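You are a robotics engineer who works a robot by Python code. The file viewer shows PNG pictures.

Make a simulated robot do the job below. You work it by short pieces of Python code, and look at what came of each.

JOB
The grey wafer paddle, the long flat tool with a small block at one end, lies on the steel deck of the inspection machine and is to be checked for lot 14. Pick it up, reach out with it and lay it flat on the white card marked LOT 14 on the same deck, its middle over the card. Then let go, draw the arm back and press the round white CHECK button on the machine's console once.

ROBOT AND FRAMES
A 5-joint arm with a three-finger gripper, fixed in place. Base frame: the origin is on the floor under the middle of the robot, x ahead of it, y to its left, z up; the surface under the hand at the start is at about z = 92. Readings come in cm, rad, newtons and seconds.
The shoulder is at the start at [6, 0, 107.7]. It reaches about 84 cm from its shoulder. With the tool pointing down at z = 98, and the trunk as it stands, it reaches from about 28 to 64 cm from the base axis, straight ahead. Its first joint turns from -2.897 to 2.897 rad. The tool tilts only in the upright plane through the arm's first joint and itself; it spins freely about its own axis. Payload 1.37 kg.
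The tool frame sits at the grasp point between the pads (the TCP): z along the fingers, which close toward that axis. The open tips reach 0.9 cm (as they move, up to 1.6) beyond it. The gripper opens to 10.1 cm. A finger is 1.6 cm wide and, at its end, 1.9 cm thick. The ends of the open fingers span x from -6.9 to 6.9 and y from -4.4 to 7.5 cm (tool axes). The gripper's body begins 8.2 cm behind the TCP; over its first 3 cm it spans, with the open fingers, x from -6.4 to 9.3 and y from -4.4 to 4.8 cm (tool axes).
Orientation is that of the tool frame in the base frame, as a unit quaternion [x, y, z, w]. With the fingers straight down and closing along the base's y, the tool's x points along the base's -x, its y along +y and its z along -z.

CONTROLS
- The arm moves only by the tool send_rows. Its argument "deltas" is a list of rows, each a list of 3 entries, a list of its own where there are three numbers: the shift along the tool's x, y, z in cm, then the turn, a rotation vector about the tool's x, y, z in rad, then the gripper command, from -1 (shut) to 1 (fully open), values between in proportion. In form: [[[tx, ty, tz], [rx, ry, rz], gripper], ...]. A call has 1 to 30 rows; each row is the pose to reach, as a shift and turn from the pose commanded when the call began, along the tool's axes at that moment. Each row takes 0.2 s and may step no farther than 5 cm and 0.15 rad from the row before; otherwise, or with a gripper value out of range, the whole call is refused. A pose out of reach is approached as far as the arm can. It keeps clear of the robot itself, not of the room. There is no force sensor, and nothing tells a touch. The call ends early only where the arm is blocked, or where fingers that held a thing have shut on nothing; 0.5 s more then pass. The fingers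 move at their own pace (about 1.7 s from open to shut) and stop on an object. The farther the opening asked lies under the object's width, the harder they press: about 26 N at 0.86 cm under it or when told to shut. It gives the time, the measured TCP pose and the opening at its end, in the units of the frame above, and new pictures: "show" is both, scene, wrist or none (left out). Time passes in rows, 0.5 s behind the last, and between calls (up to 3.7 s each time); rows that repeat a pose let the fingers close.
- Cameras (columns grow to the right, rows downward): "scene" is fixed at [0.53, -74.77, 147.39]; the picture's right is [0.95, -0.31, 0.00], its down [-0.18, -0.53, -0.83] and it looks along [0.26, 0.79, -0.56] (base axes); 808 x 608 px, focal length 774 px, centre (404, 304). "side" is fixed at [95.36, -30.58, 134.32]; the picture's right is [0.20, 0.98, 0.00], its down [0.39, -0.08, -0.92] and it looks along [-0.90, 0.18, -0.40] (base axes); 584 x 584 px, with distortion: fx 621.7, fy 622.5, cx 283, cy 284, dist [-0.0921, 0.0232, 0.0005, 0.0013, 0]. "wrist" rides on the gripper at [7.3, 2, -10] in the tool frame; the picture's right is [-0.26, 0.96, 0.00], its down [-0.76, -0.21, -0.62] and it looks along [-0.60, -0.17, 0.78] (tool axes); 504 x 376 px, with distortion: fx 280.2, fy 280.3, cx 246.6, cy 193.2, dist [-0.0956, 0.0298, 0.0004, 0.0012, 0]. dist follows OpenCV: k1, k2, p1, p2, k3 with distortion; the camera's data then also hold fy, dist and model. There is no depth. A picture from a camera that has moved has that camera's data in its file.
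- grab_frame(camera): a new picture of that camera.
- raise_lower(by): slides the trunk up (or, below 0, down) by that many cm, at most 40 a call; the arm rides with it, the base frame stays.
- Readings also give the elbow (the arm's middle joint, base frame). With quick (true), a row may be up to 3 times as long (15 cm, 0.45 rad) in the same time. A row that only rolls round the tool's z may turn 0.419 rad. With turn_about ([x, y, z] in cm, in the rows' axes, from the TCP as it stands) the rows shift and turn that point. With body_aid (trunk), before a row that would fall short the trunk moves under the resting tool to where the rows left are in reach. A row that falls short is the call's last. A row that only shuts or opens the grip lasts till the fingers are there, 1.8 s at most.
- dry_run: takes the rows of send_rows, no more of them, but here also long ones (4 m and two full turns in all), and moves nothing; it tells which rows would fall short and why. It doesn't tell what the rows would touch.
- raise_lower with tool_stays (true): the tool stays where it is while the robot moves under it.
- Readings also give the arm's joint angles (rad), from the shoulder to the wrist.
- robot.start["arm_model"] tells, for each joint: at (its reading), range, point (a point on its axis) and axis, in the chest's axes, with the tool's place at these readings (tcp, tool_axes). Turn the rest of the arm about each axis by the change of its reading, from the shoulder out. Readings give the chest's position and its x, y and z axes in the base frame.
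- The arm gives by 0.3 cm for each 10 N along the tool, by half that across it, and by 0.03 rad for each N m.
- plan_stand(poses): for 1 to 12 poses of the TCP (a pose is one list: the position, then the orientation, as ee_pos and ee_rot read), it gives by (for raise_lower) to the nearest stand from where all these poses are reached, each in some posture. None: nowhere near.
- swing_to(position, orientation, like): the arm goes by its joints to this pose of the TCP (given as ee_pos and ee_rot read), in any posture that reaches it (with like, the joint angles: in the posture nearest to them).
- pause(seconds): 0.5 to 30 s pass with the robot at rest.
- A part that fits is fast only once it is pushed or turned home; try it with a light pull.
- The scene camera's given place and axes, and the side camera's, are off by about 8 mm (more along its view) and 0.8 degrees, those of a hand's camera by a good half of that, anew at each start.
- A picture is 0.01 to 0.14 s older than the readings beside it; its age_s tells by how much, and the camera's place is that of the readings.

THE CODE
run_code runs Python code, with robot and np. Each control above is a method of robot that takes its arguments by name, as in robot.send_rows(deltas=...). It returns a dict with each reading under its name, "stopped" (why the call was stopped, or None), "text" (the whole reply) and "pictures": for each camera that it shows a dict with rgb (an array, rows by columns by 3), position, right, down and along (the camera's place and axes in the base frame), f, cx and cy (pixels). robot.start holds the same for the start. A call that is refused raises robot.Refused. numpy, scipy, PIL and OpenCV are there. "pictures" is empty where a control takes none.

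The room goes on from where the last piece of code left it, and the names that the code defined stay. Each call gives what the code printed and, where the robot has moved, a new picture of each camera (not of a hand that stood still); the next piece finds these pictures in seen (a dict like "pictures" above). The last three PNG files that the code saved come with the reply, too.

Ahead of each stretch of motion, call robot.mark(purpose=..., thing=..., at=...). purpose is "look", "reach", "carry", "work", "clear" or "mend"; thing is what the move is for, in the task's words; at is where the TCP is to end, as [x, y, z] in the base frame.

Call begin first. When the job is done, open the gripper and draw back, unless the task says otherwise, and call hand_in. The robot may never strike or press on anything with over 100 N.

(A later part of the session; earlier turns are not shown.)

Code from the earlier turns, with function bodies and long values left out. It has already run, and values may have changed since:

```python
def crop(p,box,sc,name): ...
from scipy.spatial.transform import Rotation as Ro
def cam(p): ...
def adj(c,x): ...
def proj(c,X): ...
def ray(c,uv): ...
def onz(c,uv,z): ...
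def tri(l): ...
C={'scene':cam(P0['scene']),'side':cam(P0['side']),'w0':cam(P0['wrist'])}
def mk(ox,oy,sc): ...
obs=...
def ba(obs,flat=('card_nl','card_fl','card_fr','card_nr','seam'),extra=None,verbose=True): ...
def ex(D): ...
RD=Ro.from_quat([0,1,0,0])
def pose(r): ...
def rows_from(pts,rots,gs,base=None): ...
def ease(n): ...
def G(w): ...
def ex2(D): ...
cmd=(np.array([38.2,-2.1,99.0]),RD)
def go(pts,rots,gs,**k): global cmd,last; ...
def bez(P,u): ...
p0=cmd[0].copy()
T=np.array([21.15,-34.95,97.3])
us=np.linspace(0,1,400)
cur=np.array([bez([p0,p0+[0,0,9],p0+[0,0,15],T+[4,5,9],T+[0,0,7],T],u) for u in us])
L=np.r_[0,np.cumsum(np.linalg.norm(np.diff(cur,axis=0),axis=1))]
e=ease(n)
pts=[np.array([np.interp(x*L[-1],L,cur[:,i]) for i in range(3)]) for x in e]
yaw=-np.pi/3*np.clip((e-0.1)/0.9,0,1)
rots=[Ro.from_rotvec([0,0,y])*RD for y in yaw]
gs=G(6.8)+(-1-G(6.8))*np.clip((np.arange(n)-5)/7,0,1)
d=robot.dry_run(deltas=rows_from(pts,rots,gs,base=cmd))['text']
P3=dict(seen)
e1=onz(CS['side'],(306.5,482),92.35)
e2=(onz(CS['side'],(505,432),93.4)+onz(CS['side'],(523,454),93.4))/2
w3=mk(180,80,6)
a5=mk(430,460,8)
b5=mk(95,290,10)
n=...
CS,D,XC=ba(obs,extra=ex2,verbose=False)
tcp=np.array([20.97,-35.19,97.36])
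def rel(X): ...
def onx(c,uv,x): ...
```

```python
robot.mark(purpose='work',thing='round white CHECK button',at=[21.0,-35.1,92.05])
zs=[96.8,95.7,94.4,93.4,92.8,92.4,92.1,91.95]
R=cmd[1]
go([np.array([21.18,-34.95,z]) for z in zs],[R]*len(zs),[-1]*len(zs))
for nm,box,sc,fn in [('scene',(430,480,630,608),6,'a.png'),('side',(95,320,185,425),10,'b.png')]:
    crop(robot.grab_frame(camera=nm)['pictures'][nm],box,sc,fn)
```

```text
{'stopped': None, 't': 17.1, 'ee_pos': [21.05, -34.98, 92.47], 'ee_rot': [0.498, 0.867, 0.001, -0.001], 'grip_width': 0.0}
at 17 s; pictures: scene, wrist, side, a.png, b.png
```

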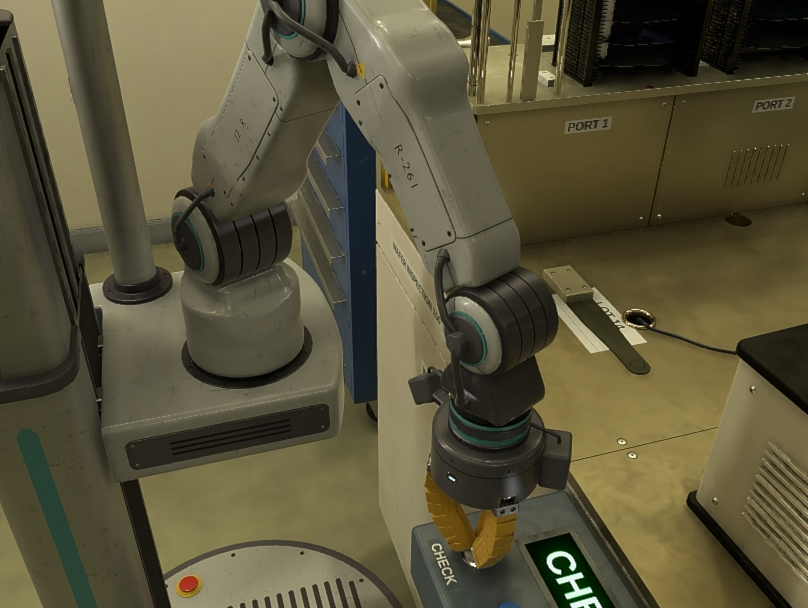

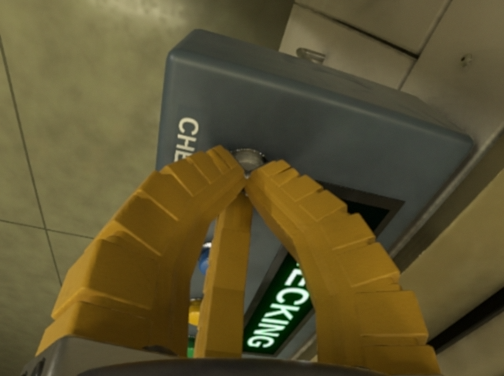

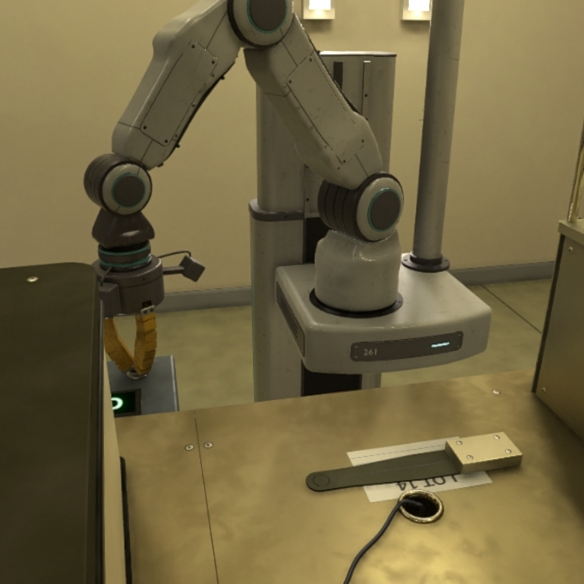

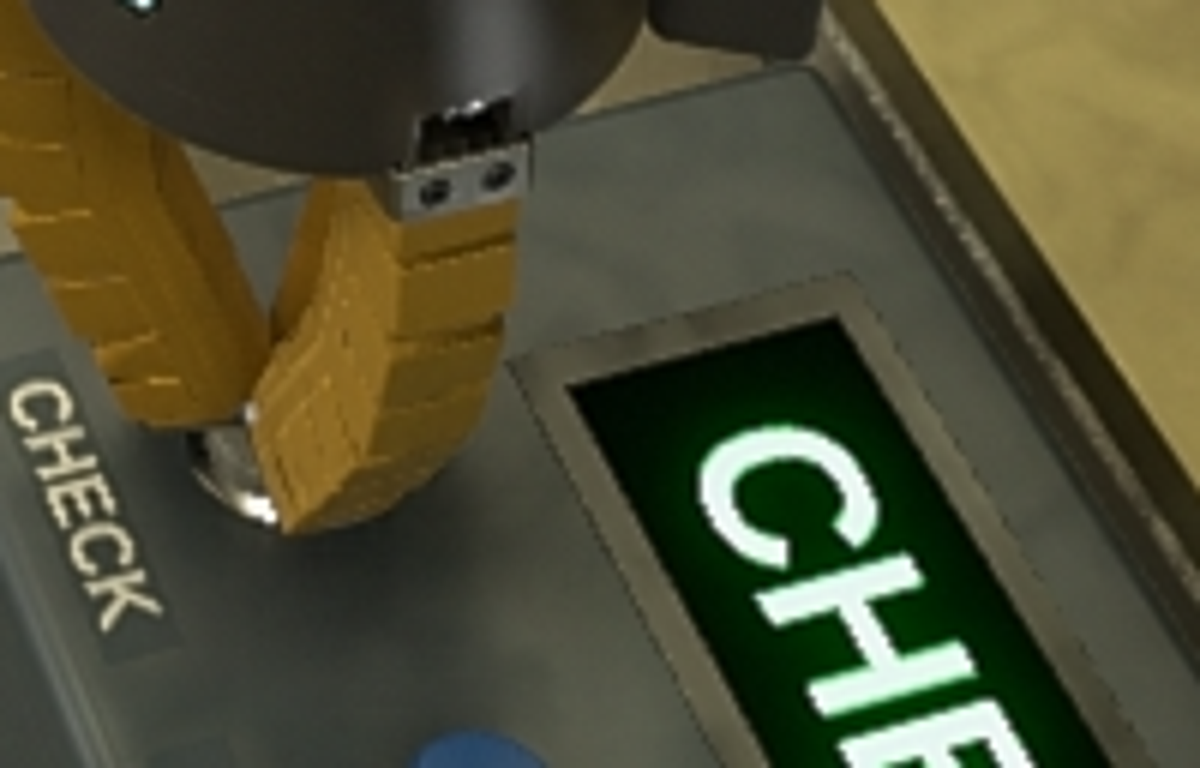

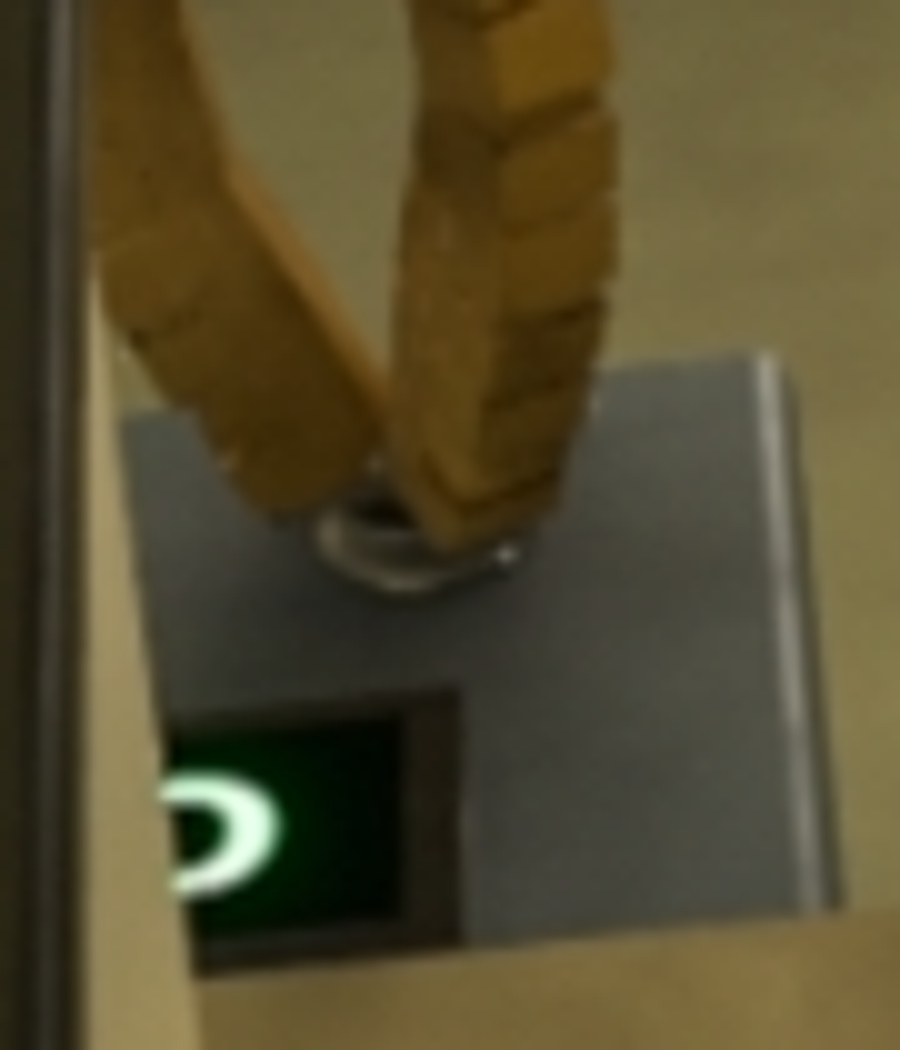

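```python
p0=cmd[0].copy(); T=p0+[0,0,15]
robot.mark(purpose='clear',thing='round white CHECK button',at=list(map(float,T)))
n=9
go([p0+(T-p0)*u for u in ease(n)],[cmd[1]]*n,[-1,-1,-1,-0.6,-0.2,0.2,0.6,1,1])
```

```text
{'stopped': None, 't': 19.3, 'ee_pos': [21.2, -34.95, 107.01], 'ee_rot': [0.501, 0.866, 0.0, 0.001], 'grip_width': 9.85}
at 19 s; pictures: scene, wrist, side
```

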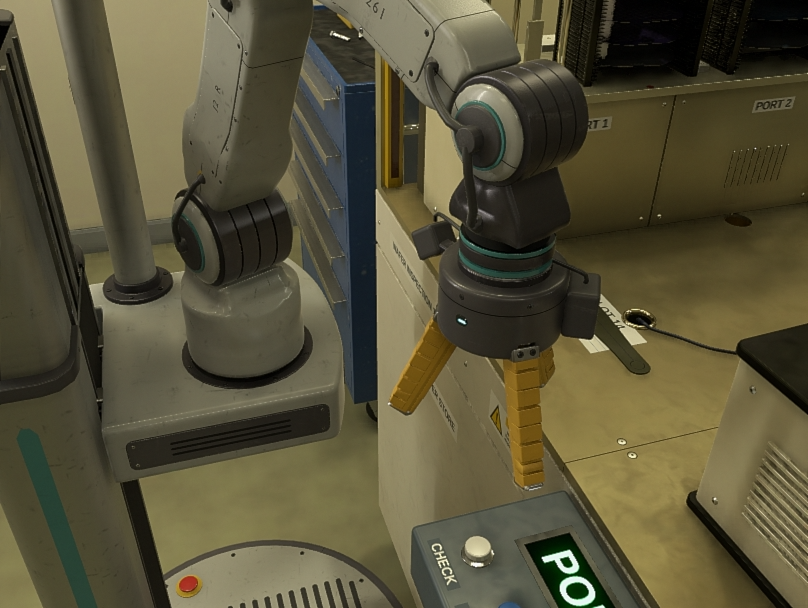

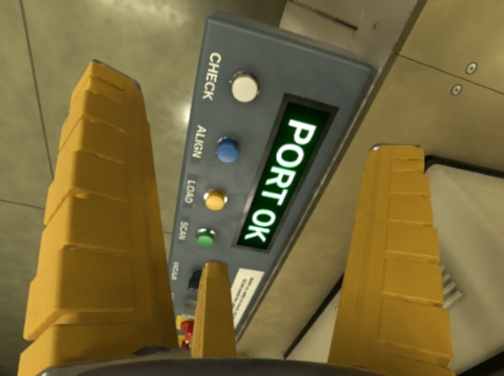

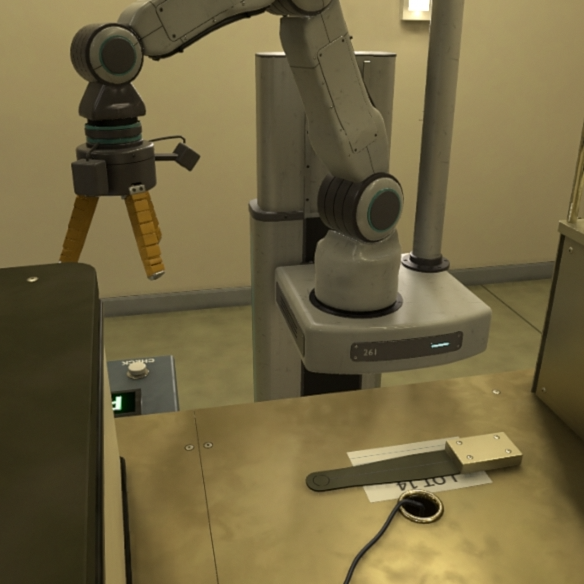

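Request:
hand_in()

```text
Handed in.
```

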